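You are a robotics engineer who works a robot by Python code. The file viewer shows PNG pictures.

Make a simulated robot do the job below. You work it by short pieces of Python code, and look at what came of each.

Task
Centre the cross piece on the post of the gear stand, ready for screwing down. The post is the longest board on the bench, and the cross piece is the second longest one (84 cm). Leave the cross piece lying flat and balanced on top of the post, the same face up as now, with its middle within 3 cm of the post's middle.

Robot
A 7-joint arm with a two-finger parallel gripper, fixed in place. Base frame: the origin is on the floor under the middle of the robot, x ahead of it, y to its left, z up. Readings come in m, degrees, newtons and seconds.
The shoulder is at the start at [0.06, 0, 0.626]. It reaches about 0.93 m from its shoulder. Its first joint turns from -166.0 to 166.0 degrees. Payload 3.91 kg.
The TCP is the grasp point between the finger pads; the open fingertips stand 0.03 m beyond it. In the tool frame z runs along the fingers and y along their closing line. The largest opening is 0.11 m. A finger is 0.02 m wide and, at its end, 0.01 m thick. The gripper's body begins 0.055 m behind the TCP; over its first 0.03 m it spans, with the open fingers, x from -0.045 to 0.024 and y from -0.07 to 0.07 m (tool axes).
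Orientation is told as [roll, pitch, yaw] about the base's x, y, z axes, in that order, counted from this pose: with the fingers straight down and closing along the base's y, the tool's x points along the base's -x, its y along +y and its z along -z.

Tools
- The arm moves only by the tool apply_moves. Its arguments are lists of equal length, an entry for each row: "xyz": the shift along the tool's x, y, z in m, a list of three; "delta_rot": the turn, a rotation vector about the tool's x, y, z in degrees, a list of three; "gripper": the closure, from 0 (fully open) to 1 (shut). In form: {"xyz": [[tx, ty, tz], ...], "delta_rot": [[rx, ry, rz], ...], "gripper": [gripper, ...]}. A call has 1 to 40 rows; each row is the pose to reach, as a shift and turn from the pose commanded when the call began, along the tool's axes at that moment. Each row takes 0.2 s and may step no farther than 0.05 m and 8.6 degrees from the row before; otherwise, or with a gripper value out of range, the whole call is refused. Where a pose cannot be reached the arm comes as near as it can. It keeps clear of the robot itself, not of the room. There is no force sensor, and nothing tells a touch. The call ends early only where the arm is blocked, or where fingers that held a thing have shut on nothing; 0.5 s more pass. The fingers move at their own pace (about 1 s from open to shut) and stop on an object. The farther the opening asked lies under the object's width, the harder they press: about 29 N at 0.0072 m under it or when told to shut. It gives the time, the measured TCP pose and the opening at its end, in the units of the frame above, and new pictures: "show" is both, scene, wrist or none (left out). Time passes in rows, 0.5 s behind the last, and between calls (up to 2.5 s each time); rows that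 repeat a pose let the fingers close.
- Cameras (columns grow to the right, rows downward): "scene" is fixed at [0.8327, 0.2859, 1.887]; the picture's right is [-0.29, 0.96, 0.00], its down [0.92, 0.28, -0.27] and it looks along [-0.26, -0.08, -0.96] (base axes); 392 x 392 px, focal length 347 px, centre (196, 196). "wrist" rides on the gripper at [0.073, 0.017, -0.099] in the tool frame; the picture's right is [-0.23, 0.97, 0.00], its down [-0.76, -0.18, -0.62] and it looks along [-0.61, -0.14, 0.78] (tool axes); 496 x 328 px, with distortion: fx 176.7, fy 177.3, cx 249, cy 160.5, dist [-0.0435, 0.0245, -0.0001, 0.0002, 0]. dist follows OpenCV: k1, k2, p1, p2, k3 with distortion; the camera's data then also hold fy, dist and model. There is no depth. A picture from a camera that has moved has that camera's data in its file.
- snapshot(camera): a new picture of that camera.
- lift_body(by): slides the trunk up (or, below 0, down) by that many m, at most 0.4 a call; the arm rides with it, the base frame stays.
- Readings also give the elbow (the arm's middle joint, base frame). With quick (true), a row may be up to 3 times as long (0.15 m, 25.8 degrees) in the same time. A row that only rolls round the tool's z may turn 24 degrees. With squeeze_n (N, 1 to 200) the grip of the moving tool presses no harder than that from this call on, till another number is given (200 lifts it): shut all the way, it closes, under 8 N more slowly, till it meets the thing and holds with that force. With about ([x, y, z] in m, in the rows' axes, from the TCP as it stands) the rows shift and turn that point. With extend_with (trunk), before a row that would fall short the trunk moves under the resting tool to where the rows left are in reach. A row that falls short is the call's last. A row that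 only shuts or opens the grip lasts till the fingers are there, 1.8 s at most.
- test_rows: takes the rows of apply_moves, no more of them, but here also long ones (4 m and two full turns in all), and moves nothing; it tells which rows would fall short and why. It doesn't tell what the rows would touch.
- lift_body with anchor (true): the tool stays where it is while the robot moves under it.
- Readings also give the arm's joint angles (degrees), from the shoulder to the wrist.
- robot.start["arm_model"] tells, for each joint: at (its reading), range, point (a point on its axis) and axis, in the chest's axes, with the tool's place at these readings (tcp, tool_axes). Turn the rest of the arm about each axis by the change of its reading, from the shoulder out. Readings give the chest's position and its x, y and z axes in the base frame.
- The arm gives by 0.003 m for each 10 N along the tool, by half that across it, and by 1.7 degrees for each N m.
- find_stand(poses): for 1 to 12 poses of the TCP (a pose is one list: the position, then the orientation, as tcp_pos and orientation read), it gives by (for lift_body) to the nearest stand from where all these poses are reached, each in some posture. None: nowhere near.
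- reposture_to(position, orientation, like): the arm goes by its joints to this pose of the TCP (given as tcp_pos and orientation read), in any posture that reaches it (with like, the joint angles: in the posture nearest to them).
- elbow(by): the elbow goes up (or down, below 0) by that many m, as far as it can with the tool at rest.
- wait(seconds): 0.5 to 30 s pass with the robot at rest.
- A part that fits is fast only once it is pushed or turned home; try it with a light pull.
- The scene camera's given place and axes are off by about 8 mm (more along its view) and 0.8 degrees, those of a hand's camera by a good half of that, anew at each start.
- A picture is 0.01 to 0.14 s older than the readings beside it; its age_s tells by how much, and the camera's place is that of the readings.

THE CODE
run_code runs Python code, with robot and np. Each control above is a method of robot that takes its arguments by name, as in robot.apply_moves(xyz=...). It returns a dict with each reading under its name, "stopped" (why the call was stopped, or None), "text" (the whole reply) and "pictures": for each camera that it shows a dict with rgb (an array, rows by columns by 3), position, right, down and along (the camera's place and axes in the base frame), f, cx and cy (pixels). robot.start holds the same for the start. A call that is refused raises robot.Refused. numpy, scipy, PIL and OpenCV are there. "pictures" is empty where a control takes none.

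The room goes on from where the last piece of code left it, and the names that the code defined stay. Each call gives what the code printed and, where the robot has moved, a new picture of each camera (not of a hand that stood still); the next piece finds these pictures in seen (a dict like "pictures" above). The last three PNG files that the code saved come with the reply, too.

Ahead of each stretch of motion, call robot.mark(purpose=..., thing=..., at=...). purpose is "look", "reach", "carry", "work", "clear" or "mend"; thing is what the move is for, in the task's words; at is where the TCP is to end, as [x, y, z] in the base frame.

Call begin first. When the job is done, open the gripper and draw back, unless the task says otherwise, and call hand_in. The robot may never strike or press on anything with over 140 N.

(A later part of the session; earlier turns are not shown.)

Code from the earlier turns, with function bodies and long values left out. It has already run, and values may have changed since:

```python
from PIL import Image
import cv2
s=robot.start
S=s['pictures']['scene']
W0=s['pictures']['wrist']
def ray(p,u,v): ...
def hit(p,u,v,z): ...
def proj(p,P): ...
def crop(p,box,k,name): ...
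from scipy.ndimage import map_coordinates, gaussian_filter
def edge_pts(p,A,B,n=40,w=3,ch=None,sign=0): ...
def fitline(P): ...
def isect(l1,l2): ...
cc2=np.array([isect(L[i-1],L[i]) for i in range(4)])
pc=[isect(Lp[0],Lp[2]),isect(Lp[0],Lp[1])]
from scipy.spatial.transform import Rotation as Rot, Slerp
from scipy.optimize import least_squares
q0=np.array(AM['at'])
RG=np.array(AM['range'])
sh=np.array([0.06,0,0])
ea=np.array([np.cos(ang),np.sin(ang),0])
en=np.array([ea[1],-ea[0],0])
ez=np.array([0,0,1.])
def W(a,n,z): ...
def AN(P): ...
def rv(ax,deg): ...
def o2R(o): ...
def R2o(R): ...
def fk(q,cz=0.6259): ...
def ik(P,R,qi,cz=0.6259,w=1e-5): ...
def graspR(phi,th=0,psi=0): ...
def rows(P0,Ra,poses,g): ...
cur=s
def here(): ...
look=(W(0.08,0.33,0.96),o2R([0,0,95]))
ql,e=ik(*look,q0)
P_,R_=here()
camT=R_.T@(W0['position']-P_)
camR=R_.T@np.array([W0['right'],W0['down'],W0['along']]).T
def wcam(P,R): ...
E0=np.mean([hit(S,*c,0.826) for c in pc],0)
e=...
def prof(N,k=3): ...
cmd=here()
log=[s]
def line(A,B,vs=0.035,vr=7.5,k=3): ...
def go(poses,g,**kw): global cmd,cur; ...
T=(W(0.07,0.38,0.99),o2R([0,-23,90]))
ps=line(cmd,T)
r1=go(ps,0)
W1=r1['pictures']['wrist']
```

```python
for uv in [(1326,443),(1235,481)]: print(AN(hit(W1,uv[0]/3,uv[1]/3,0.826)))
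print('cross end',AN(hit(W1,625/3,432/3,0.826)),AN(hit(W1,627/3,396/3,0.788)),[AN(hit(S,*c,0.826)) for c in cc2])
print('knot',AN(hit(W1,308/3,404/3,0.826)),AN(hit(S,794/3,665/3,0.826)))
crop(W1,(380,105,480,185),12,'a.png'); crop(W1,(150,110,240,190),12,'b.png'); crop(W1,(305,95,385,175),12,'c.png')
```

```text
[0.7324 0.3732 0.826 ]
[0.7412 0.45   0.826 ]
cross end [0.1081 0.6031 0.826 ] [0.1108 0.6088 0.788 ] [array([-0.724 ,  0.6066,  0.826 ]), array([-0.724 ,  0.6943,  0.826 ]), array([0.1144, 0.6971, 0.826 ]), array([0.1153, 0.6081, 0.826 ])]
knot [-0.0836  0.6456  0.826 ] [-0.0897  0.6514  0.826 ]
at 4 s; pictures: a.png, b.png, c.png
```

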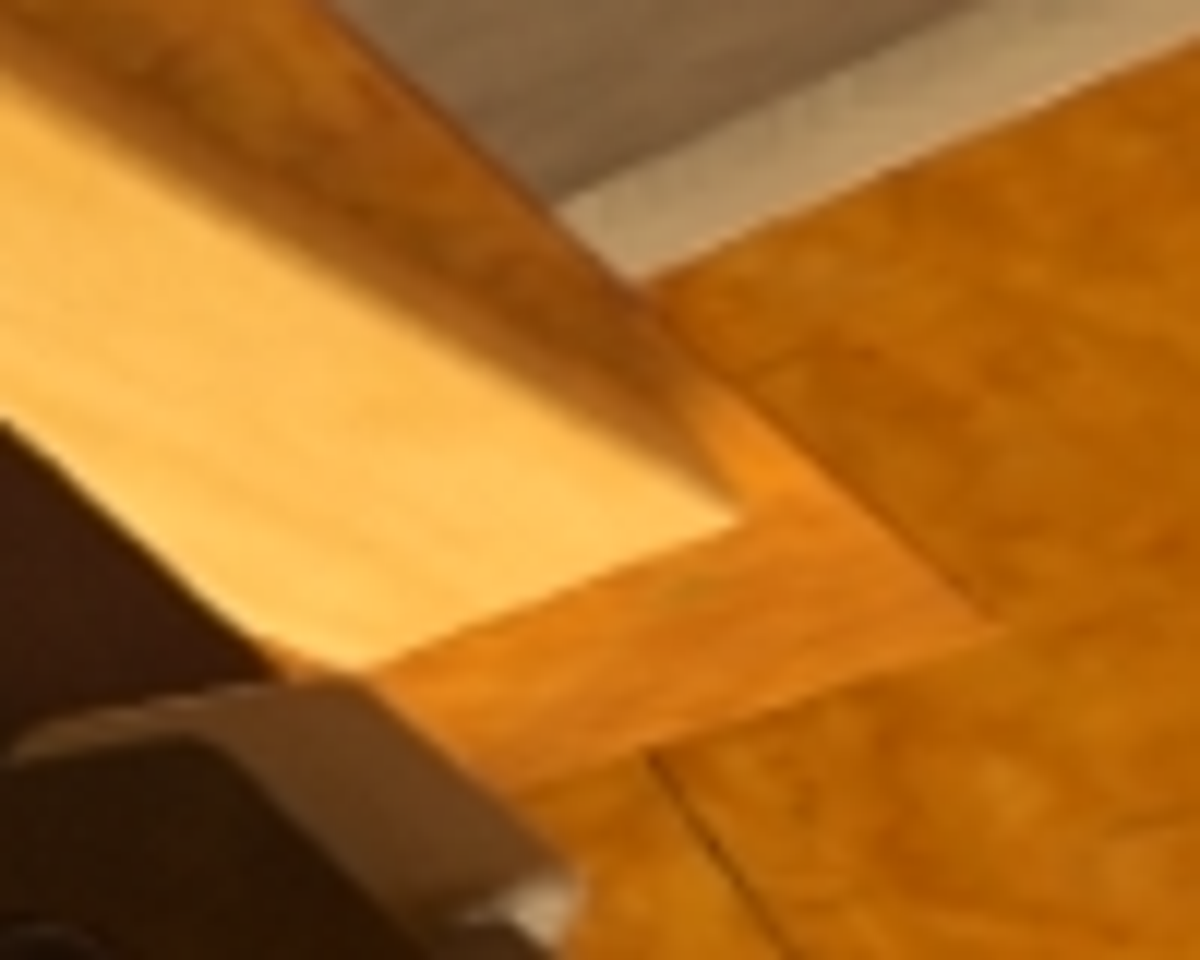

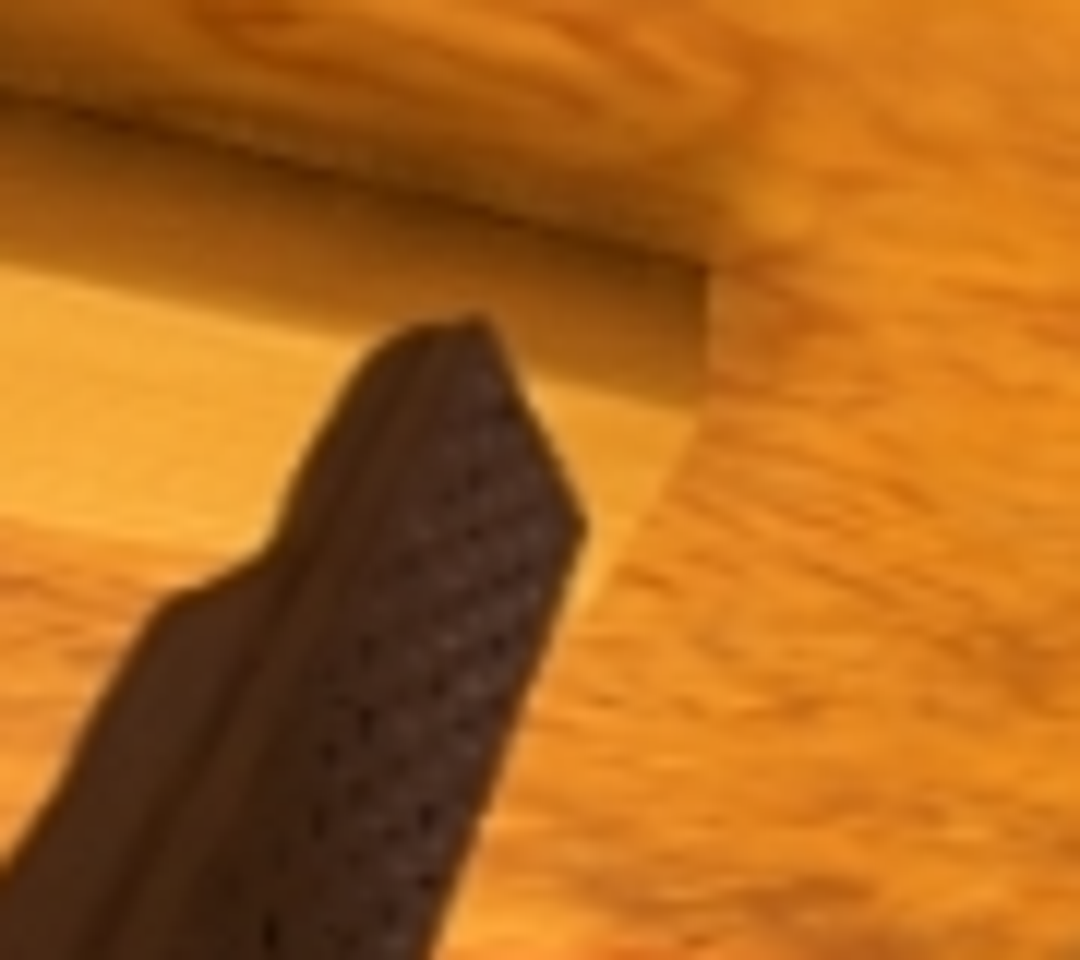

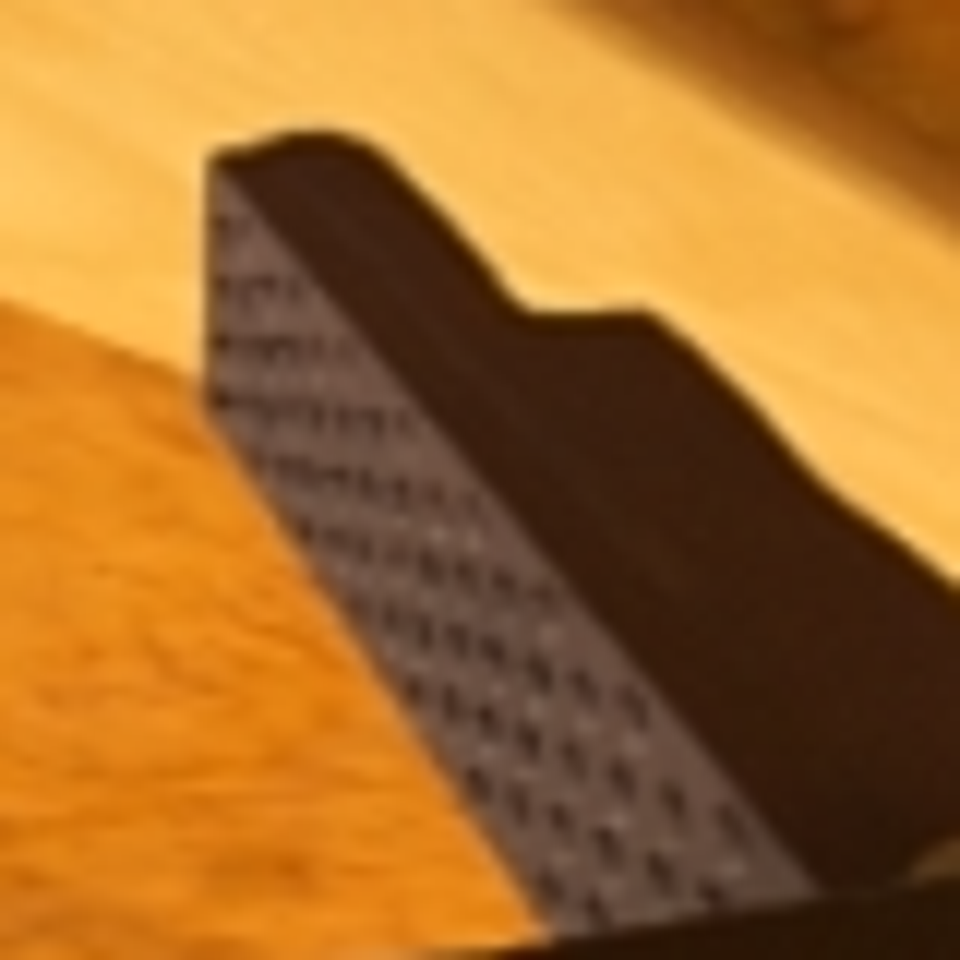

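```python
from PIL import ImageDraw
S1=r1['pictures']['scene']
print('bench edge',[AN(hit(S,u/3,v/3,0.788)) for u,v in [(0,725),(480,483),(700,375),(1100,178)]])
print('bench edge W',[AN(hit(W0,u/3,v/3,0.788)) for u,v in [(1062,0),(640,578)]],[AN(hit(W1,u/3,v/3,0.788)) for u,v in [(880,0),(1388,472)]])
print('square',[AN(hit(S,u/3,v/3,0.795)) for u,v in [(400,1049),(218,1153)]])
def overlay(p,box,k,segs,name,circ=()):
    im=Image.fromarray(p['rgb']).crop(box); im=im.resize((im.width*k,im.height*k),Image.BICUBIC); d=ImageDraw.Draw(im)
    f=lambda P:tuple((proj(p,P)-box[:2])*k)
    for A,B in segs:
        pts=[A+t*(B-A) for t in np.linspace(0,1,40)]
        pts=[f(P) for P in pts if (P-p['position'])@p['along']>0.45*np.linalg.norm(P-p['position'])]
        if len(pts)>1: d.line(pts,fill=(0,255,255))
    for P,r in circ:
        c=f(P); rr=r*p['f']/((P-p['position'])@p['along'])*k; d.ellipse([c[0]-rr,c[1]-rr,c[0]+rr,c[1]+rr],outline=(0,255,0))
    im.save(name)
import itertools
def boxsegs(P,R,lo,hi):
    V=list(itertools.product(*zip(lo,hi))); return [(P+R@np.array(A),P+R@np.array(B)) for A,B in itertools.combinations(V,2) if sum(x!=y for x,y in zip(A,B))==1]
def handsegs(P,R): return boxsegs(P,R,(-.024,-.06,-.11),(.024,.06,-.055))+boxsegs(P,R,(-.045,-.015,-.085),(-.024,.015,-.055))+boxsegs(P,R,(-.01,.055,-.04),(.01,.065,.03))+boxsegs(P,R,(-.01,-.065,-.04),(.01,-.055,.03))
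overlay(S1,(215,20,305,135),10,handsegs(*here()),'a.png')
overlay(S,(235,0,320,85),12,handsegs(np.array(s['tcp_pos']),o2R(s['orientation'])),'b.png')
p,r,J,A_=fk(np.array(r1['joint angles'])); print(p,r1['tcp_pos'],J[3],r1['elbow'])
circ=[(J[1]+t*A_[2],0.05) for t in (0,.1,.2,.3)]+[(J[5]-t*A_[4],0.045) for t in (0,.1,.2,.3)]+[(J[3],0.05)]
overlay(S1,(130,0,300,140),7,[],'c.png',circ)
```

```text
bench edge [array([-0.8318,  0.2639,  0.788 ]), array([-0.2626,  0.291 ,  0.788 ]), array([0.023 , 0.3078, 0.788 ]), array([0.5918, 0.3406, 0.788 ])]
bench edge W [array([0.3044, 0.3421, 0.788 ]), array([-0.1065,  0.3206,  0.788 ])] [array([0.122 , 0.3303, 0.788 ]), array([1.0562, 0.3819, 0.788 ])]
square [array([-0.6213,  0.7623,  0.795 ]), array([-0.8112,  0.7523,  0.795 ])]
[0.2612 0.3275 0.9919] [0.2612, 0.3287, 0.9896] [ 0.1364 -0.019   0.9942] [0.1373, -0.0183, 0.9937]
at 4 s; pictures: a.png, b.png, c.png
```

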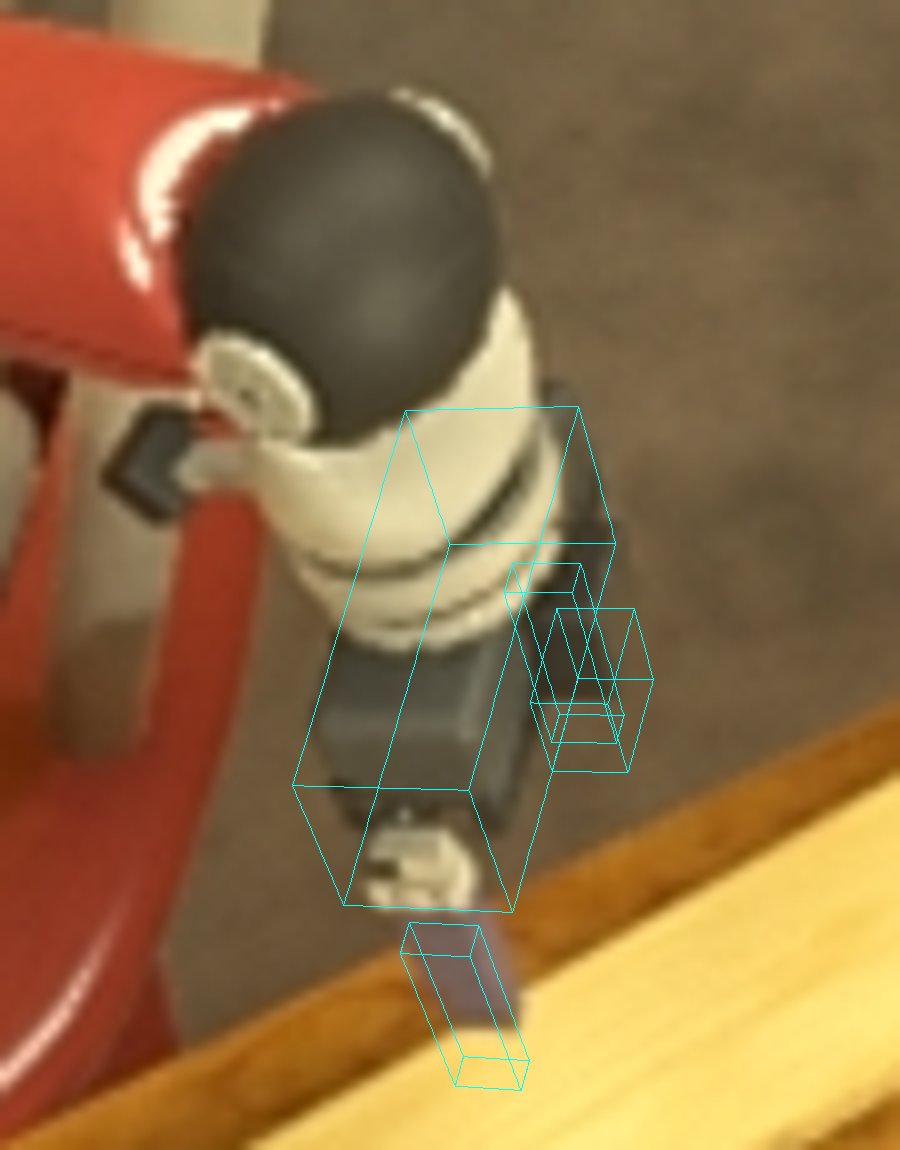

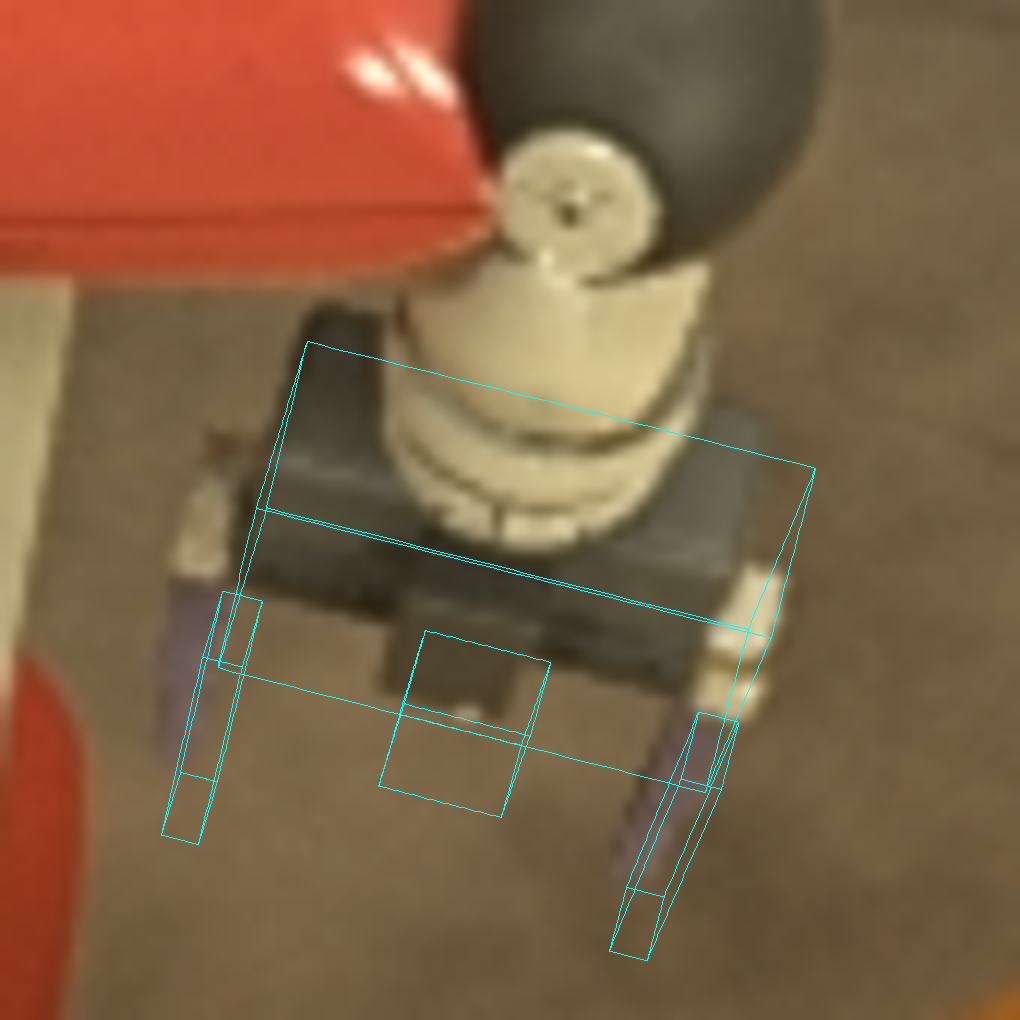

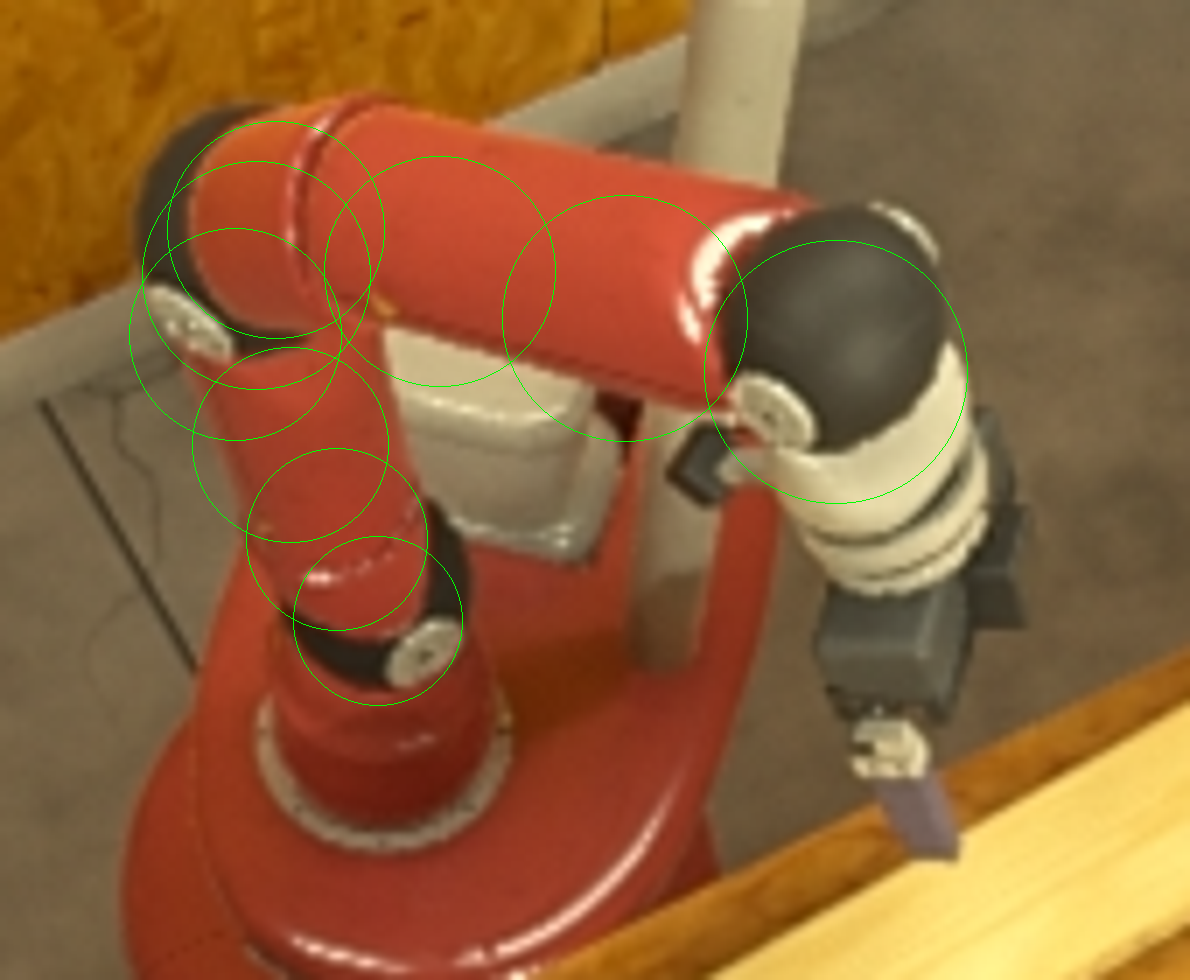

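```python
from scipy.optimize import minimize
def edgepts(lo,hi,n=25): return np.vstack([A+np.linspace(0,1,n)[:,None]*(B-A) for A,B in boxsegs(np.zeros(3),np.eye(3),lo,hi)])
Fn=np.vstack([edgepts((-.01,.055,-.04),(.01,.065,.03),70),edgepts((-.01,.055,-.04),(.01,.071,.005))]); Ff=Fn*[1,-1,1]
Bd=np.vstack([edgepts((-.024,-.056,-.11),(.024,.056,-.057)),edgepts((-.045,-.016,-.09),(-.024,.016,-.062)),edgepts((-.014,-.072,-.065),(.014,.072,-.05))])
def sd(Q,nc,zt=0.826,t=0.038,hw=0.0445):
    d=np.stack([np.abs(Q[:,1]-nc)-hw,np.abs(Q[:,2]-(zt-t/2))-t/2],1); return (np.linalg.norm(np.maximum(d,0),axis=1)+np.minimum(d.max(1),0)).min()
def margins(P,R,nc=0.655,zt=0.826):
    n_,f_,b_=[AN(P+X@R.T) for X in (Fn,Ff,Bd)]
    tipf=AN(P+R@[-.01,-.055,.03])
    return dict(bench=min(n_[:,2].min(),f_[:,2].min())-(zt-.038),near=sd(n_,nc,zt),far=sd(f_,nc,zt),body=sd(b_,nc,zt),overlap=zt-tipf[2],reach=np.linalg.norm(P-0.205*R[:,2]-[0.06,0,0.626]),fa=tipf[0],fn=tipf[1])
for reach in (0.715,0.708,0.70):
 for fa in (-0.30,-0.25):
  for phm in (40,45,50):
    def con(x):
        m=margins(W(*(x[3:6]/100)),graspR(*x[:3]*5)); t=x[6]/100
        return 100*np.array([m['bench']-t,m['near']-t,m['far']-t,m['body']-t,m['overlap']-0.008-t,reach-m['reach'],fa-m['fa']])
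    r=minimize(lambda x:-x[6],[8,1.6,2,-28,65,83,0],constraints={'type':'ineq','fun':con},bounds=[(0,phm/5)]+[(None,None)]*6,method='SLSQP')
    x=r.x; print(reach,fa,(x[:3]*5).round(1),x[3:6]/100,{k:round(float(v),4) for k,v in margins(W(*(x[3:6]/100)),graspR(*x[:3]*5)).items()})
```

```text
0.715 -0.3 [40.   9.5 12.5] [-0.3006  0.6496  0.8324] {'bench': 0.0053, 'near': 0.0053, 'far': 0.0053, 'body': 0.0195, 'overlap': 0.0133, 'reach': 0.715, 'fa': -0.3, 'fn': 0.7099}
0.715 -0.3 [45.   8.1  9.4] [-0.295   0.651   0.8314] {'bench': 0.0066, 'near': 0.0066, 'far': 0.0066, 'body': 0.0133, 'overlap': 0.0146, 'reach': 0.715, 'fa': -0.3, 'fn': 0.711}
0.715 -0.3 [50.   6.3  7.3] [-0.2906  0.6521  0.831 ] {'bench': 0.0093, 'near': 0.0075, 'far': 0.0075, 'body': 0.0075, 'overlap': 0.0155, 'reach': 0.715, 'fa': -0.3, 'fn': 0.7114}
0.715 -0.25 [40.   8.1  9.5] [-0.2476  0.6508  0.8325] {'bench': 0.0066, 'near': 0.0066, 'far': 0.0066, 'body': 0.021, 'overlap': 0.0146, 'reach': 0.715, 'fa': -0.25, 'fn': 0.7106}
0.715 -0.25 [45.   7.1  6.7] [-0.2424  0.6519  0.8315] {'bench': 0.0077, 'near': 0.0077, 'far': 0.0077, 'body': 0.0144, 'overlap': 0.0157, 'reach': 0.715, 'fa': -0.25, 'fn': 0.7112}
0.715 -0.25 [50.   5.5  5. ] [-0.2383  0.6527  0.8311] {'bench': 0.0102, 'near': 0.0083, 'far': 0.0083, 'body': 0.0083, 'overlap': 0.0163, 'reach': 0.715, 'fa': -0.25, 'fn': 0.7113}
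0.708 -0.3 [40.  10.6 14.6] [-0.3026  0.6487  0.8323] {'bench': 0.0044, 'near': 0.0044, 'far': 0.0044, 'body': 0.0182, 'overlap': 0.0124, 'reach': 0.708, 'fa': -0.3, 'fn': 0.7093}
0.708 -0.3 [45.   9.  11.4] [-0.297   0.6502  0.8313] {'bench': 0.0058, 'near': 0.0058, 'far': 0.0058, 'body': 0.0123, 'overlap': 0.0138, 'reach': 0.708, 'fa': -0.3, 'fn': 0.7107}
0.708 -0.3 [49.5  7.7  9.1] [-0.2926  0.6514  0.8305] {'bench': 0.0074, 'near': 0.0067, 'far': 0.0067, 'body': 0.0067, 'overlap': 0.0147, 'reach': 0.708, 'fa': -0.3, 'fn': 0.7114}
0.708 -0.25 [40.   9.1 11.6] [-0.2496  0.65    0.8324] {'bench': 0.0057, 'near': 0.0057, 'far': 0.0057, 'body': 0.02, 'overlap': 0.0137, 'reach': 0.708, 'fa': -0.25, 'fn': 0.7102}
0.708 -0.25 [45.   7.9  8.8] [-0.2444  0.6512  0.8314] {'bench': 0.0069, 'near': 0.0069, 'far': 0.0069, 'body': 0.0135, 'overlap': 0.0149, 'reach': 0.708, 'fa': -0.25, 'fn': 0.7111}
0.708 -0.25 [50.   6.3  7.1] [-0.2403  0.6522  0.831 ] {'bench': 0.0094, 'near': 0.0076, 'far': 0.0076, 'body': 0.0076, 'overlap': 0.0156, 'reach': 0.708, 'fa': -0.25, 'fn': 0.7114}
0.7 -0.3 [40.  11.8 16.9] [-0.3049  0.6477  0.8321] {'bench': 0.0033, 'near': 0.0033, 'far': 0.0033, 'body': 0.0169, 'overlap': 0.0113, 'reach': 0.7, 'fa': -0.3, 'fn': 0.7085}
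0.7 -0.3 [45.  10.1 13.7] [-0.2993  0.6493  0.8311] {'bench': 0.0047, 'near': 0.0047, 'far': 0.0047, 'body': 0.011, 'overlap': 0.0127, 'reach': 0.7, 'fa': -0.3, 'fn': 0.7102}
0.7 -0.3 [49.2  9.  11.2] [-0.2949  0.6505  0.8301] {'bench': 0.0057, 'near': 0.0057, 'far': 0.0057, 'body': 0.0057, 'overlap': 0.0137, 'reach': 0.7, 'fa': -0.3, 'fn': 0.7112}
0.7 -0.25 [40.  10.2 13.9] [-0.2519  0.6491  0.8323] {'bench': 0.0047, 'near': 0.0047, 'far': 0.0047, 'body': 0.0187, 'overlap': 0.0127, 'reach': 0.7, 'fa': -0.25, 'fn': 0.7096}
0.7 -0.25 [45.   8.9 11.1] [-0.2467  0.6504  0.8313] {'bench': 0.0059, 'near': 0.0059, 'far': 0.0059, 'body': 0.0125, 'overlap': 0.0139, 'reach': 0.7, 'fa': -0.25, 'fn': 0.7108}
0.7 -0.25 [49.5  7.7  9.1] [-0.2425  0.6514  0.8305] {'bench': 0.0075, 'near': 0.0067, 'far': 0.0067, 'body': 0.0067, 'overlap': 0.0147, 'reach': 0.7, 'fa': -0.25, 'fn': 0.7114}
at 4 s; pictures: none, as the robot has not moved
```

```python
def wd(p): return np.linalg.norm(p[0]-0.205*p[1][:,2]-[0.06,0,0.626])
T=(W(-0.28,0.605,0.885),graspR(45,9,11))
ps=line(cmd,T); print(len(ps),robot.test_rows(**rows(*cmd,ps,0))['text']); print(np.round([wd(p) for p in ps],3))
def swivel(q):
    J=fk(q)[2]; u=J[5]-J[1]; u/=np.linalg.norm(u); up=ez-u*u[2]; up/=np.linalg.norm(up); e=J[3]-J[1]
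    return np.degrees(np.arctan2(e@np.cross(u,up),e@up))
q=np.array(cur['joint angles']); print(swivel(q0),swivel(q))
for p in ps:
    q,e=ik(*p,q); print(q.round(0),round(e,4),round(swivel(q)))
```

```text
15 every row is in reach
[0.642 0.649 0.658 0.667 0.674 0.68  0.685 0.689 0.692 0.694 0.695 0.696 0.696 0.696 0.697]
5.84937746718266 24.65656444821437
[-144.  -12.  -73.   67.   -4.   96.  -24.] 0.0 23
[-154.  -14.  -83.   65.   -9.   98.  -27.] 0.0 26
[-164.  -17.  -90.   62.  -17.  102.  -32.] 0.0019 31
[-164.  -19.  -90.   63.  -22.  102.  -38.] 0.013 34
[-164.  -21.  -90.   64.  -29.  102.  -44.] 0.0232 36
[-164.  -23.  -90.   66.  -35.  101.  -50.] 0.0325 39
[-164.  -25.  -90.   67.  -42.  100.  -55.] 0.0408 41
[-164.  -27.  -90.   68.  -48.   99.  -61.] 0.048 43
[-164.  -29.  -90.   69.  -55.   98.  -66.] 0.0543 45
[-164.  -31.  -90.   71.  -62.   96.  -71.] 0.0595 47
[-164.  -34.  -90.   72.  -69.   94.  -76.] 0.0638 50
[-164.  -36.  -90.   73.  -77.   92.  -81.] 0.0672 52
[-164.  -39.  -90.   73.  -84.   89.  -85.] 0.0699 55
[-164.  -41.  -90.   74.  -89.   88.  -88.] 0.0713 57
[-164.  -42.  -90.   74.  -92.   87.  -90.] 0.0719 58
at 4 s; pictures: scene, wrist
```

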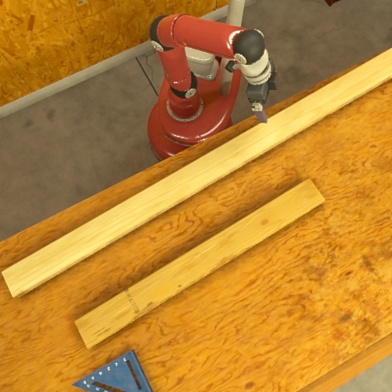

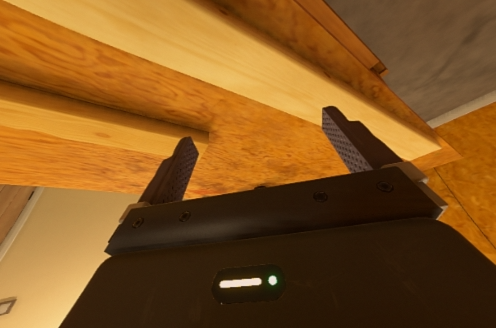

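```python
def iks(P,R,sw,qi):
    def f(q):
        p,r,_,_=fk(q); return np.r_[p-P,0.3*Rot.from_matrix(r@R.T).as_rotvec(),0.002*(swivel(q)-sw)]
    r=least_squares(f,np.clip(qi,RG[:,0]+.01,RG[:,1]-.01),bounds=(RG[:,0],RG[:,1])); return r.x,np.linalg.norm(r.fun)
def armspheres(q):
    p,r,J,A_=fk(q)
    C=[(J[1]+t*A_[2],0.05) for t in np.linspace(0,.35,15)]+[(J[5]-t*A_[4],0.047) for t in np.linspace(0,.32,14)]+[(J[3],0.055)]+[(J[1]+t*(J[3]-J[1]),0.047) for t in np.linspace(0,1,15)]+[(J[5]+t*(J[3]-J[5]),0.04) for t in np.linspace(0,1,15)]
    return np.array([c for c,_ in C]),np.array([r for _,r in C])
def sdbox(Q,c,h,yaw=0):
    d=np.abs((Q-c)@rv(ez,yaw))-h; return np.linalg.norm(np.maximum(d,0),axis=1)+np.minimum(d.max(1),0)
def clear_env(q):
    C,r=armspheres(q)
    return round((sdbox(C,W(-0.057,0.417,0.807),[.8,.045,.02],138.3)-r).min(),3), round((sdbox(C,W(-0.12,0.718,0.72),[1.2,.4,.07],138.3-3)-r).min(),3)
qc=np.array(cur['joint angles'])
for sw in (0,20,35,50,70):
    qg,e=iks(W(-0.295,0.65,0.831),graspR(45,9,11),sw,np.array([-25,45,30,35,0,70,-120.])); print('straddle',sw,qg.round(0),round(e,4),clear_env(qg))
T=(W(-0.26,0.575,0.925),graspR(45,9,11))
for sw in (20,40):
    qt,e=iks(*T,sw,np.array([-25,45,30,35,0,70,-120.])); print(sw,qt.round(1),e,wd(T))
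    for t in np.linspace(0,1,11):
        q=qc+t*(qt-qc); p,r,J,_=fk(q); print('  ',AN(p),R2o(r).round(0),AN(J[3]),clear_env(q))
for ph in (25,35,42):
  for sw in (70,80,90,100):
    qf,e=iks(W(-0.057,0.417,0.865),graspR(ph,0,90),sw,np.array([20,55,100,90,-60,80,-120.])); C,r=armspheres(qf)
    print('final',ph,sw,qf.round(0),round(e,4),clear_env(qf),(sdbox(C,W(-0.057,0.417,0.845),[.42,.0445,.019],48.3)-r).min().round(3),AN(fk(qf)[2][3]))
```

```text
straddle 0 [ -34.   43.   -0.   36.  -40.   74. -109.] 0.0 (np.float64(0.031), np.float64(0.038))
straddle 20 [ -26.   45.   25.   36.  -60.   79. -105.] 0.0 (np.float64(0.029), np.float64(0.035))
straddle 35 [ -21.   47.   43.   36.  -74.   83. -103.] 0.0 (np.float64(0.023), np.float64(0.028))
straddle 50 [ -17.   51.   60.   36.  -88.   88. -102.] 0.0 (np.float64(0.014), np.float64(0.016))
straddle 70 [ -14.   56.   80.   36. -107.   94. -103.] 0.0 (np.float64(-0.002), np.float64(-0.005))
20 [ -21.4   31.    31.    45.6  -58.6   84.8 -106.2] 2.8884356651019484e-09 0.6936813675375185
   [0.0676 0.3784 0.9919] [  0. -23.  90.] [-0.0697  0.0367  0.9942] (np.float64(0.284), np.float64(0.257))
   [0.0636 0.3816 1.011 ] [-14. -21.  98.] [-0.0415  0.0252  0.9994] (np.float64(0.303), np.float64(0.263))
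   [0.0615 0.393  1.0226] [-25. -14. 104.] [-0.013   0.0256  1.0014] (np.float64(0.307), np.float64(0.264))
   [0.0574 0.413  1.0269] [-33.  -5. 108.] [0.0122 0.0373 1.0004] (np.float64(0.297), np.float64(0.259))
   [0.0472 0.4405 1.024 ] [-37.   5. 111.] [0.0306 0.0585 0.9966] (np.float64(0.277), np.float64(0.248))
   [0.0274 0.473  1.015 ] [-39.  16. 114.] [0.0395 0.0865 0.9903] (np.float64(0.249), np.float64(0.231))
   [-0.0044  0.5069  1.0009] [-38.  26. 117.] [0.037  0.1179 0.9817] (np.float64(0.219), np.float64(0.21))
   [-0.0495  0.5383  0.9833] [-34.  34. 121.] [0.0226 0.1491 0.9711] (np.float64(0.189), np.float64(0.186))
   [-0.108   0.5628  0.9637] [-28.  40. 127.] [-0.0033  0.1763  0.9588] (np.float64(0.161), np.float64(0.162))
   [-0.1788  0.5763  0.9439] [-20.  44. 134.] [-0.0392  0.1962  0.9452] (np.float64(0.138), np.float64(0.142))
   [-0.26   0.575  0.925] [-13.  46. 140.] [-0.0829  0.2059  0.9304] (np.float64(0.12), np.float64(0.125))
40 [ -11.8   36.2   57.6   45.6  -77.    92.2 -103.1] 4.3161283495568765e-11 0.6936813675375185
   [0.0676 0.3784 0.9919] [  0. -23.  90.] [-0.0697  0.0367  0.9942] (np.float64(0.284), np.float64(0.257))
   [0.0715 0.3775 1.0113] [-15. -19.  99.] [-0.037   0.0245  0.9999] (np.float64(0.305), np.float64(0.264))
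   [0.078  0.388  1.0211] [-27. -10. 105.] [-0.0043  0.0268  1.0015] (np.float64(0.307), np.float64(0.264))
   [0.0816 0.4099 1.0218] [-35.   1. 109.] [0.0235 0.0423 0.9993] (np.float64(0.292), np.float64(0.256))
   [0.0771 0.4414 1.0145] [-38.  12. 112.] [0.042  0.0686 0.9938] (np.float64(0.265), np.float64(0.242))
   [0.0601 0.4786 1.001 ] [-39.  23. 115.] [0.0481 0.1017 0.9853] (np.float64(0.232), np.float64(0.221))
   [0.028  0.5168 0.9837] [-36.  33. 119.] [0.04   0.1371 0.9744] (np.float64(0.197), np.float64(0.195))
   [-0.0207  0.5508  0.9653] [-31.  40. 125.] [0.0177 0.1699 0.9617] (np.float64(0.167), np.float64(0.168))
   [-0.0859  0.5753  0.9483] [-25.  44. 131.] [-0.0176  0.1955  0.9475] (np.float64(0.141), np.float64(0.144))
   [-0.1665  0.5851  0.9345] [-18.  46. 136.] [-0.0634  0.2099  0.9323] (np.float64(0.121), np.float64(0.125))
   [-0.26   0.575  0.925] [-13.  46. 140.] [-0.116   0.2102  0.9164] (np.float64(0.11), np.float64(0.111))
final 25 70 [  32.   45.  125.   95.  -54.   90. -143.] 0.0 (np.float64(0.173), np.float64(0.179)) 0.008 [-0.2424  0.0754  0.9044]
final 25 80 [  26.   51.  128.   95.  -60.   97. -138.] 0.0 (np.float64(0.162), np.float64(0.158)) 0.025 [-0.2585  0.1048  0.8793]
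final 25 90 [  20.   57.  132.   95.  -66.  104. -135.] 0.0 (np.float64(0.143), np.float64(0.127)) 0.04 [-0.2676  0.1365  0.8535]
final 25 100 [  14.   62.  136.   95.  -72.  111. -132.] 0.0 (np.float64(0.116), np.float64(0.087)) 0.053 [-0.2695  0.1695  0.8277]
final 35 70 [  38.   47.  130.  103.  -59.   81. -140.] 0.0 (np.float64(0.171), np.float64(0.183)) 0.016 [-0.2556  0.0477  0.8986]
final 35 80 [  31.   53.  132.  103.  -65.   88. -136.] 0.0 (np.float64(0.166), np.float64(0.165)) 0.034 [-0.2735  0.0797  0.8726]
final 35 90 [  25.   58.  135.  103.  -71.   96. -133.] 0.0 (np.float64(0.152), np.float64(0.138)) 0.049 [-0.284   0.1141  0.8459]
final 35 100 [  19.   63.  139.  103.  -77.  104. -131.] 0.0 (np.float64(0.13), np.float64(0.099)) 0.054 [-0.2868  0.15    0.8191]
final 42 70 [  41.   49.  132.  108.  -64.   75. -137.] 0.0 (np.float64(0.165), np.float64(0.179)) 0.021 [-0.264   0.0296  0.8932]
final 42 80 [  35.   54.  134.  108.  -70.   82. -133.] 0.0 (np.float64(0.164), np.float64(0.167)) 0.04 [-0.2831  0.0631  0.8665]
final 42 90 [  28.   60.  137.  108.  -75.   90. -131.] 0.0 (np.float64(0.156), np.float64(0.143)) 0.056 [-0.2946  0.0992  0.839 ]
final 42 100 [  21.   65.  140.  108.  -81.   99. -129.] 0.0 (np.float64(0.137), np.float64(0.107)) 0.048 [-0.298   0.137   0.8116]
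at 4 s; pictures: none, as the robot has not moved
```

```python
qt,e=iks(*T,18,np.array([-25,45,30,35,0,70,-120.]))
robot.mark(purpose='reach',thing='cross piece',at=W(-0.295,0.65,0.831).tolist())
cur=r2=robot.reposture_to(position=T[0].tolist(),orientation=R2o(T[1]).tolist(),like=qt.tolist()); cmd=T; log.append(cur)
print(cur['text'],cur['stopped'],qt,swivel(np.array(cur['joint angles'])))
W2=robot.snapshot(camera='wrist')['pictures']['wrist']; S2=robot.snapshot(camera='scene')['pictures']['scene']
crop(W2,(0,0,496,328),3,'a.png'); crop(S2,(0,0,392,392),3,'b.png')
```

```text
time_s: 8.8
tcp_pos: [0.636, 0.2578, 0.9249]
orientation: [-12.9, 46.2, 139.8]
opening: 0.1101
joint angles: [-22.9, 29.7, 26.7, 46.5, -55.8, 83.4, -106.4]
elbow: [0.253, 0.1002, 0.9347]
trunk travel left (down, up): [-0.181, 0.009]
chest position: [0.0019, 0.002, 0.6265]
chest axes: [[1.0, 0.0, -0.0023], [0.0, 1.0, -0.0027], [0.0023, 0.0027, 1.0]] None [ -22.639    30.591    28.0413   45.5993  -56.7159   84.1132 -106.5944] 16.788349364066708
at 9 s; pictures: scene, wrist, a.png, b.png
```

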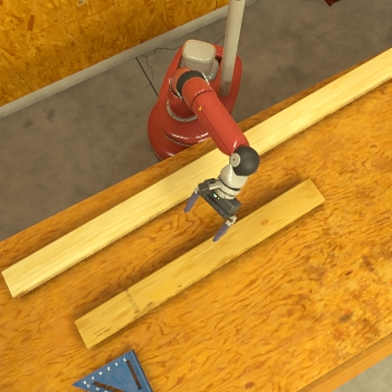

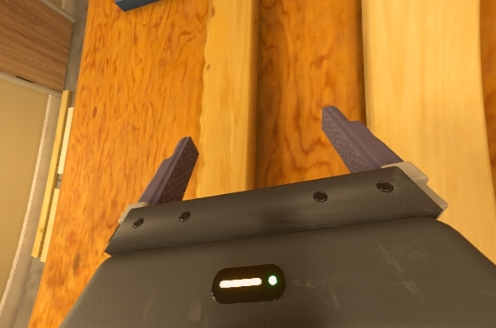

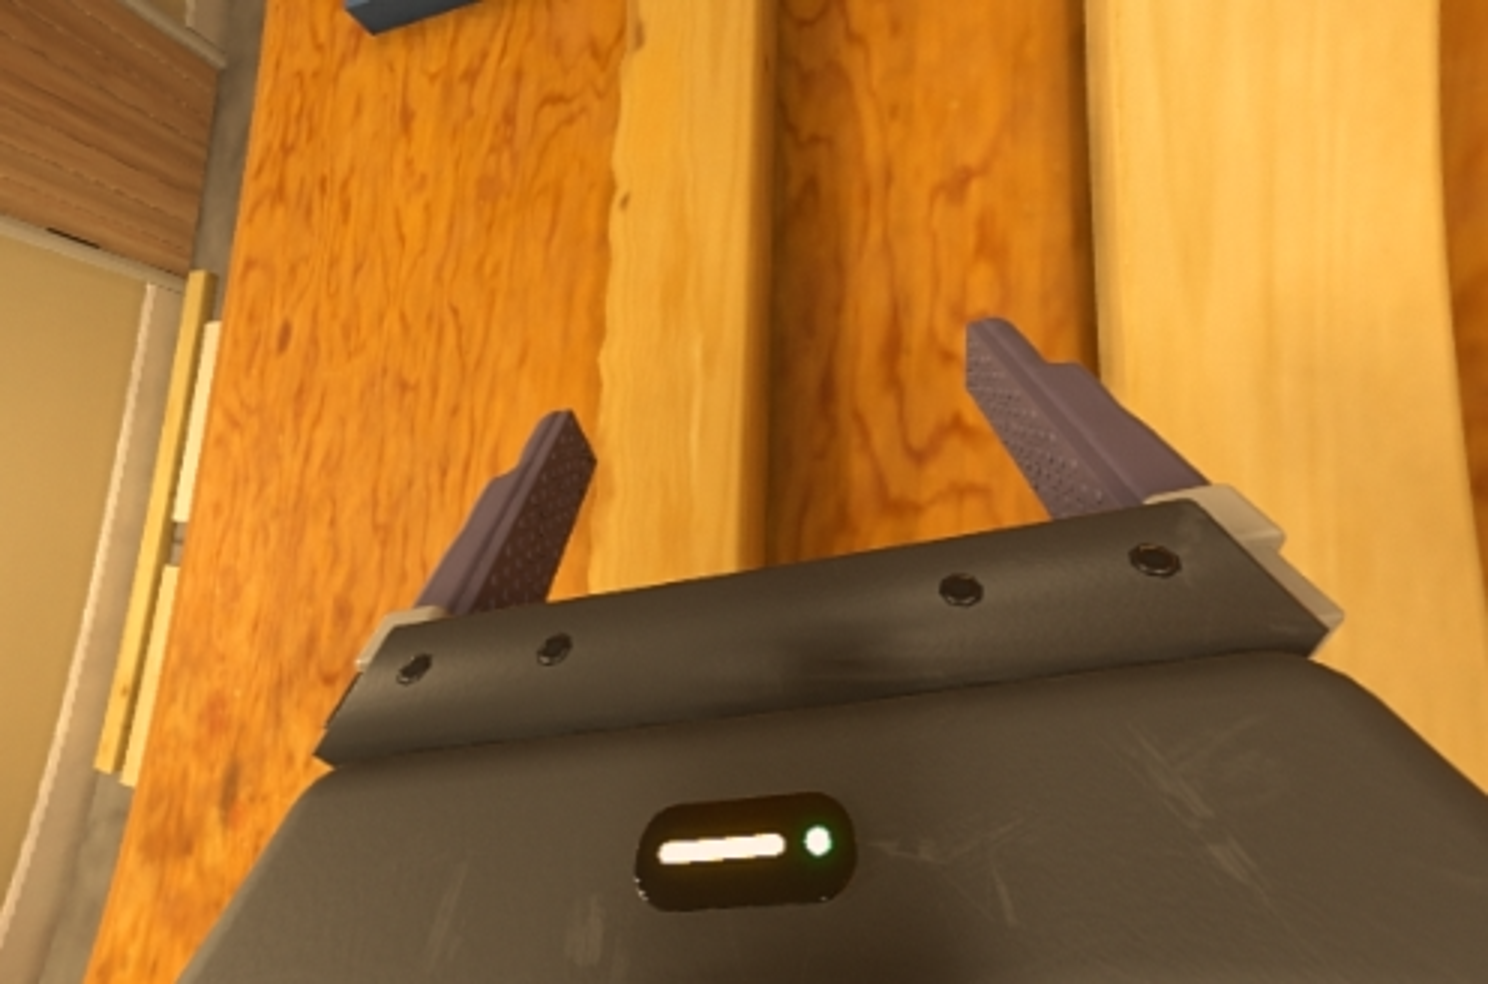

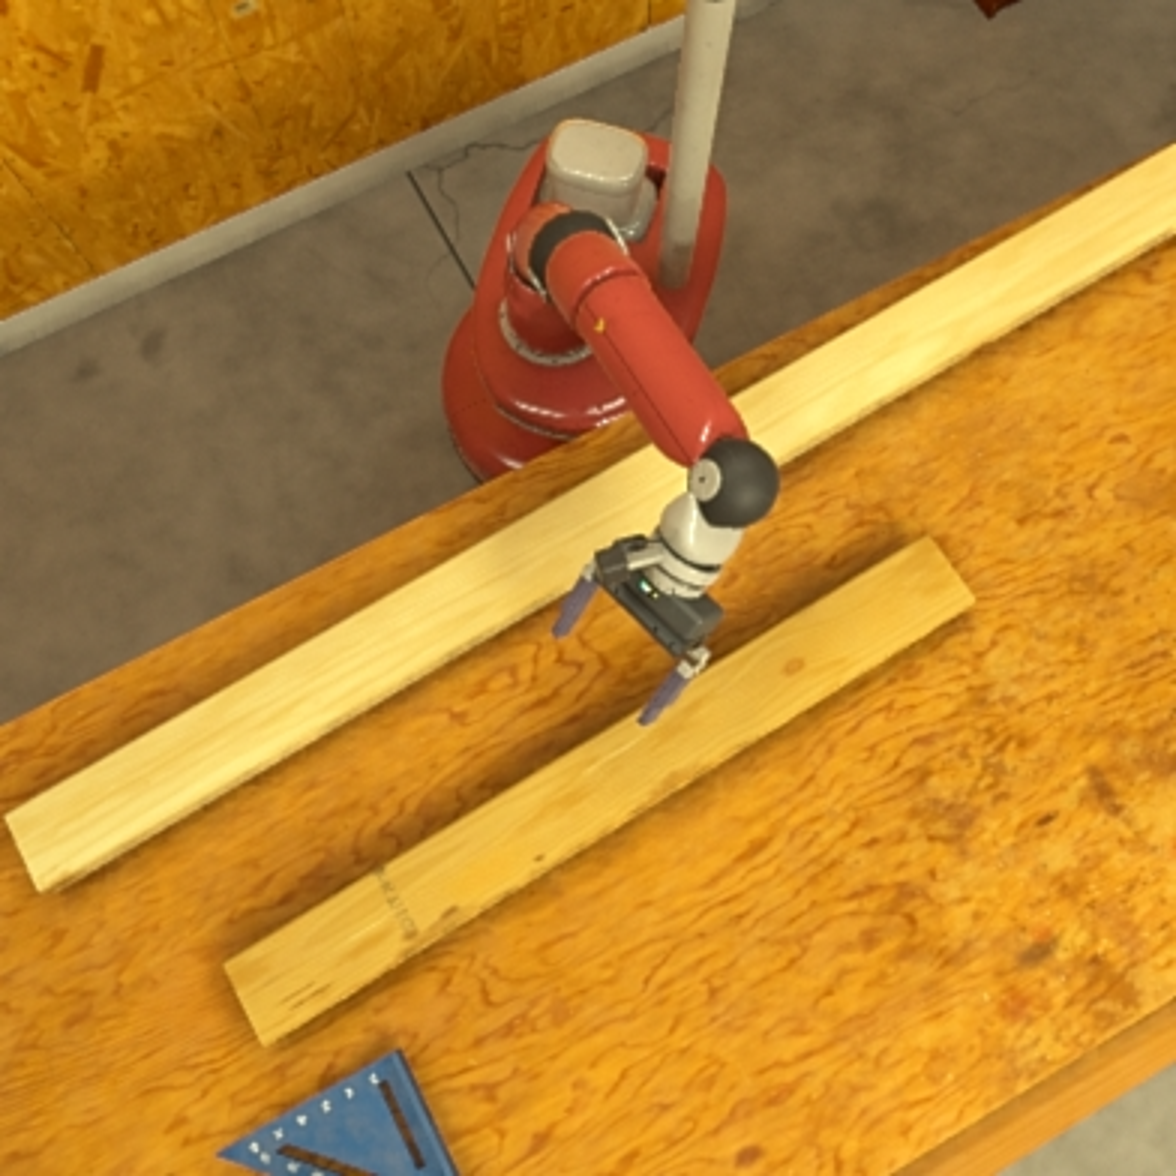

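```python
def projv(p,P):
    d=np.asarray(P)-np.array(p['position']); zz=d@p['along']
    x=d@p['right']/zz; y=d@p['down']/zz
    if 'dist' in p:
        k1,k2,p1,p2,k3=p['dist']; r2=x*x+y*y; f=1+k1*r2+k2*r2*r2
        x,y=x*f+2*p1*x*y+p2*(r2+2*x*x), y*f+p1*(r2+2*y*y)+2*p2*x*y
    return np.stack([p['cx']+p['f']*x,p['cy']+p.get('fy',p['f'])*y],-1),zz
gm=np.ones((328,496),np.uint8); cv2.fillPoly(gm,[np.array([(50,328),(100,250),(115,205),(160,155),(185,132),(195,134),(203,155),(190,194),(340,172),(318,130),(318,102),(338,101),(366,118),(416,158),(452,203),(450,218),(496,255),(496,328)])],0)
res=0.002; A0,N0=-0.9,0.28
ga,gn=np.meshgrid(A0+res*np.arange(900),N0+res*np.arange(430))
def rect(p,z):
    P=sh+ga[...,None]*ea+gn[...,None]*en+z*ez; uv,zz=projv(p,P); uv=(uv-.5).astype(np.float32)
    im=cv2.remap(p['rgb'],uv[...,0],uv[...,1],cv2.INTER_CUBIC)
    m=cv2.remap(gm if 'dist' in p else np.ones((392,392),np.uint8),uv[...,0],uv[...,1],cv2.INTER_NEAREST)*(zz>0.01)
    return im*m[...,None].astype(np.uint8),m>0
benchm=((gn>0.5)&(gn<0.59))|((gn>0.5)&(ga>0.16)&(gn<1.05))|((gn>0.76)&(gn<1.05)&(ga>-0.58))
def hp(im): g=im[...,1].astype(np.float32); return gaussian_filter(g,1.2)-gaussian_filter(g,5)
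def matches(pa,pb,z,h=13,sr=10,th=0.7):
    (ia,ma),(ib,mb)=rect(pa,z),rect(pb,z); a,b=hp(ia),hp(ib); out=[]
    for i in range(h+sr,430-h-sr,9):
        for j in range(h+sr,900-h-sr,16):
            sl=np.s_[i-h:i+h+1,j-h:j+h+1]; s2=np.s_[i-h-sr:i+h+sr+1,j-h-sr:j+h+sr+1]
            if not(benchm[sl].all() and mb[i-h-4:i+h+5,j-h-4:j+h+5].all() and ma[s2].all()): continue
            c=cv2.matchTemplate(a[s2],b[sl],cv2.TM_CCOEFF_NORMED); y,x=np.unravel_index(c.argmax(),c.shape)
            if c.max()<th or min(x,y)==0 or max(x,y)==2*sr: continue
            dx=x-sr+.5*(c[y,x-1]-c[y,x+1])/(c[y,x-1]-2*c[y,x]+c[y,x+1]); dy=y-sr+.5*(c[y-1,x]-c[y+1,x])/(c[y-1,x]-2*c[y,x]+c[y+1,x])
            out.append(np.r_[proj(pa,W(ga[i,j]+dx*res,gn[i,j]+dy*res,z)),proj(pb,W(ga[i,j],gn[i,j],z)),ga[i,j],gn[i,j],dx*res,dy*res,c.max()])
    return np.array(out)
Ws=[W0,W1,W2]; M=[matches(S,w,0.788) for w in Ws]
for m in M: print(len(m)); print(m[::max(1,len(m)//10),4:])
Image.fromarray(np.vstack([rect(p,0.788)[0] for p in (S,W1,W2)])).save('a.png')
crop(S2,(175,140,265,250),11,'b.png')
overlay(W2,(150,0,496,220),4,boxsegs(W(-0.305,0.652,0.807),rv(ez,138.2),(-.42,-.0445,-.019),(.42,.0445,.019))+boxsegs(W(-0.057,0.415,0.807),rv(ez,138.3),(-.79,-.0445,-.019),(.79,.0445,.019))+handsegs(*here())[24:],'c.png')
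```

```text
17
[[ 0.266   0.542   0.0075 -0.0068  0.9325]
 [ 0.298   0.542   0.0097 -0.0064  0.9527]
 [ 0.266   0.56    0.0075 -0.0061  0.9409]
 [ 0.298   0.56    0.0095 -0.0059  0.9607]
 [ 0.266   0.578   0.008  -0.0049  0.9337]
 [ 0.298   0.578   0.0097 -0.005   0.8838]
 [ 0.266   0.596   0.008  -0.0044  0.9598]
 [ 0.266   0.614   0.0078 -0.0031  0.9307]
 [ 0.266   0.632   0.0072 -0.0019  0.9573]
 [ 0.266   0.65    0.0067 -0.0016  0.9704]
 [ 0.234   0.668   0.005  -0.0014  0.8388]
 [ 0.266   0.668   0.0064 -0.0012  0.9235]
 [ 0.234   0.686   0.0053 -0.0003  0.822 ]
 [ 0.234   0.704   0.0041  0.0004  0.8763]
 [ 0.234   0.722   0.0049  0.0014  0.9355]
 [ 0.234   0.74    0.0045  0.0018  0.9323]
 [ 0.234   0.758   0.0047  0.0023  0.8373]]
171
[[-0.118   0.542  -0.0076 -0.0034  0.8897]
 [-0.054   0.56   -0.0044 -0.003   0.8512]
 [ 0.33    0.578   0.017  -0.0012  0.9234]
 [ 0.298   0.632   0.0151  0.0016  0.9247]
 [ 0.298   0.686   0.0144  0.0036  0.9384]
 [ 0.234   0.776   0.0099  0.0068  0.9005]
 [-0.182   0.83   -0.0114  0.0087  0.886 ]
 [-0.054   0.866  -0.0053  0.0098  0.8919]
 [-0.118   0.92   -0.0085  0.011   0.8902]
 [-0.214   0.974  -0.0117  0.0116  0.8582]
 [-0.118   1.01   -0.0085  0.0135  0.7569]]
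102
[[-0.47    0.542  -0.0033 -0.0079  0.9344]
 [-0.502   0.794  -0.0058  0.0047  0.9547]
 [-0.374   0.812   0.0016  0.0059  0.951 ]
 [-0.502   0.848  -0.0056  0.0078  0.9605]
 [-0.438   0.866  -0.0016  0.0086  0.9572]
 [-0.342   0.884   0.0021  0.0099  0.9655]
 [-0.438   0.92   -0.0034  0.0119  0.9486]
 [-0.31    0.938   0.0045  0.0135  0.9581]
 [-0.342   0.974   0.0022  0.0143  0.9573]
 [-0.246   0.992   0.0071  0.0164  0.8961]
 [-0.118   1.01    0.0144  0.0173  0.9543]]
at 9 s; pictures: a.png, b.png, c.png
```

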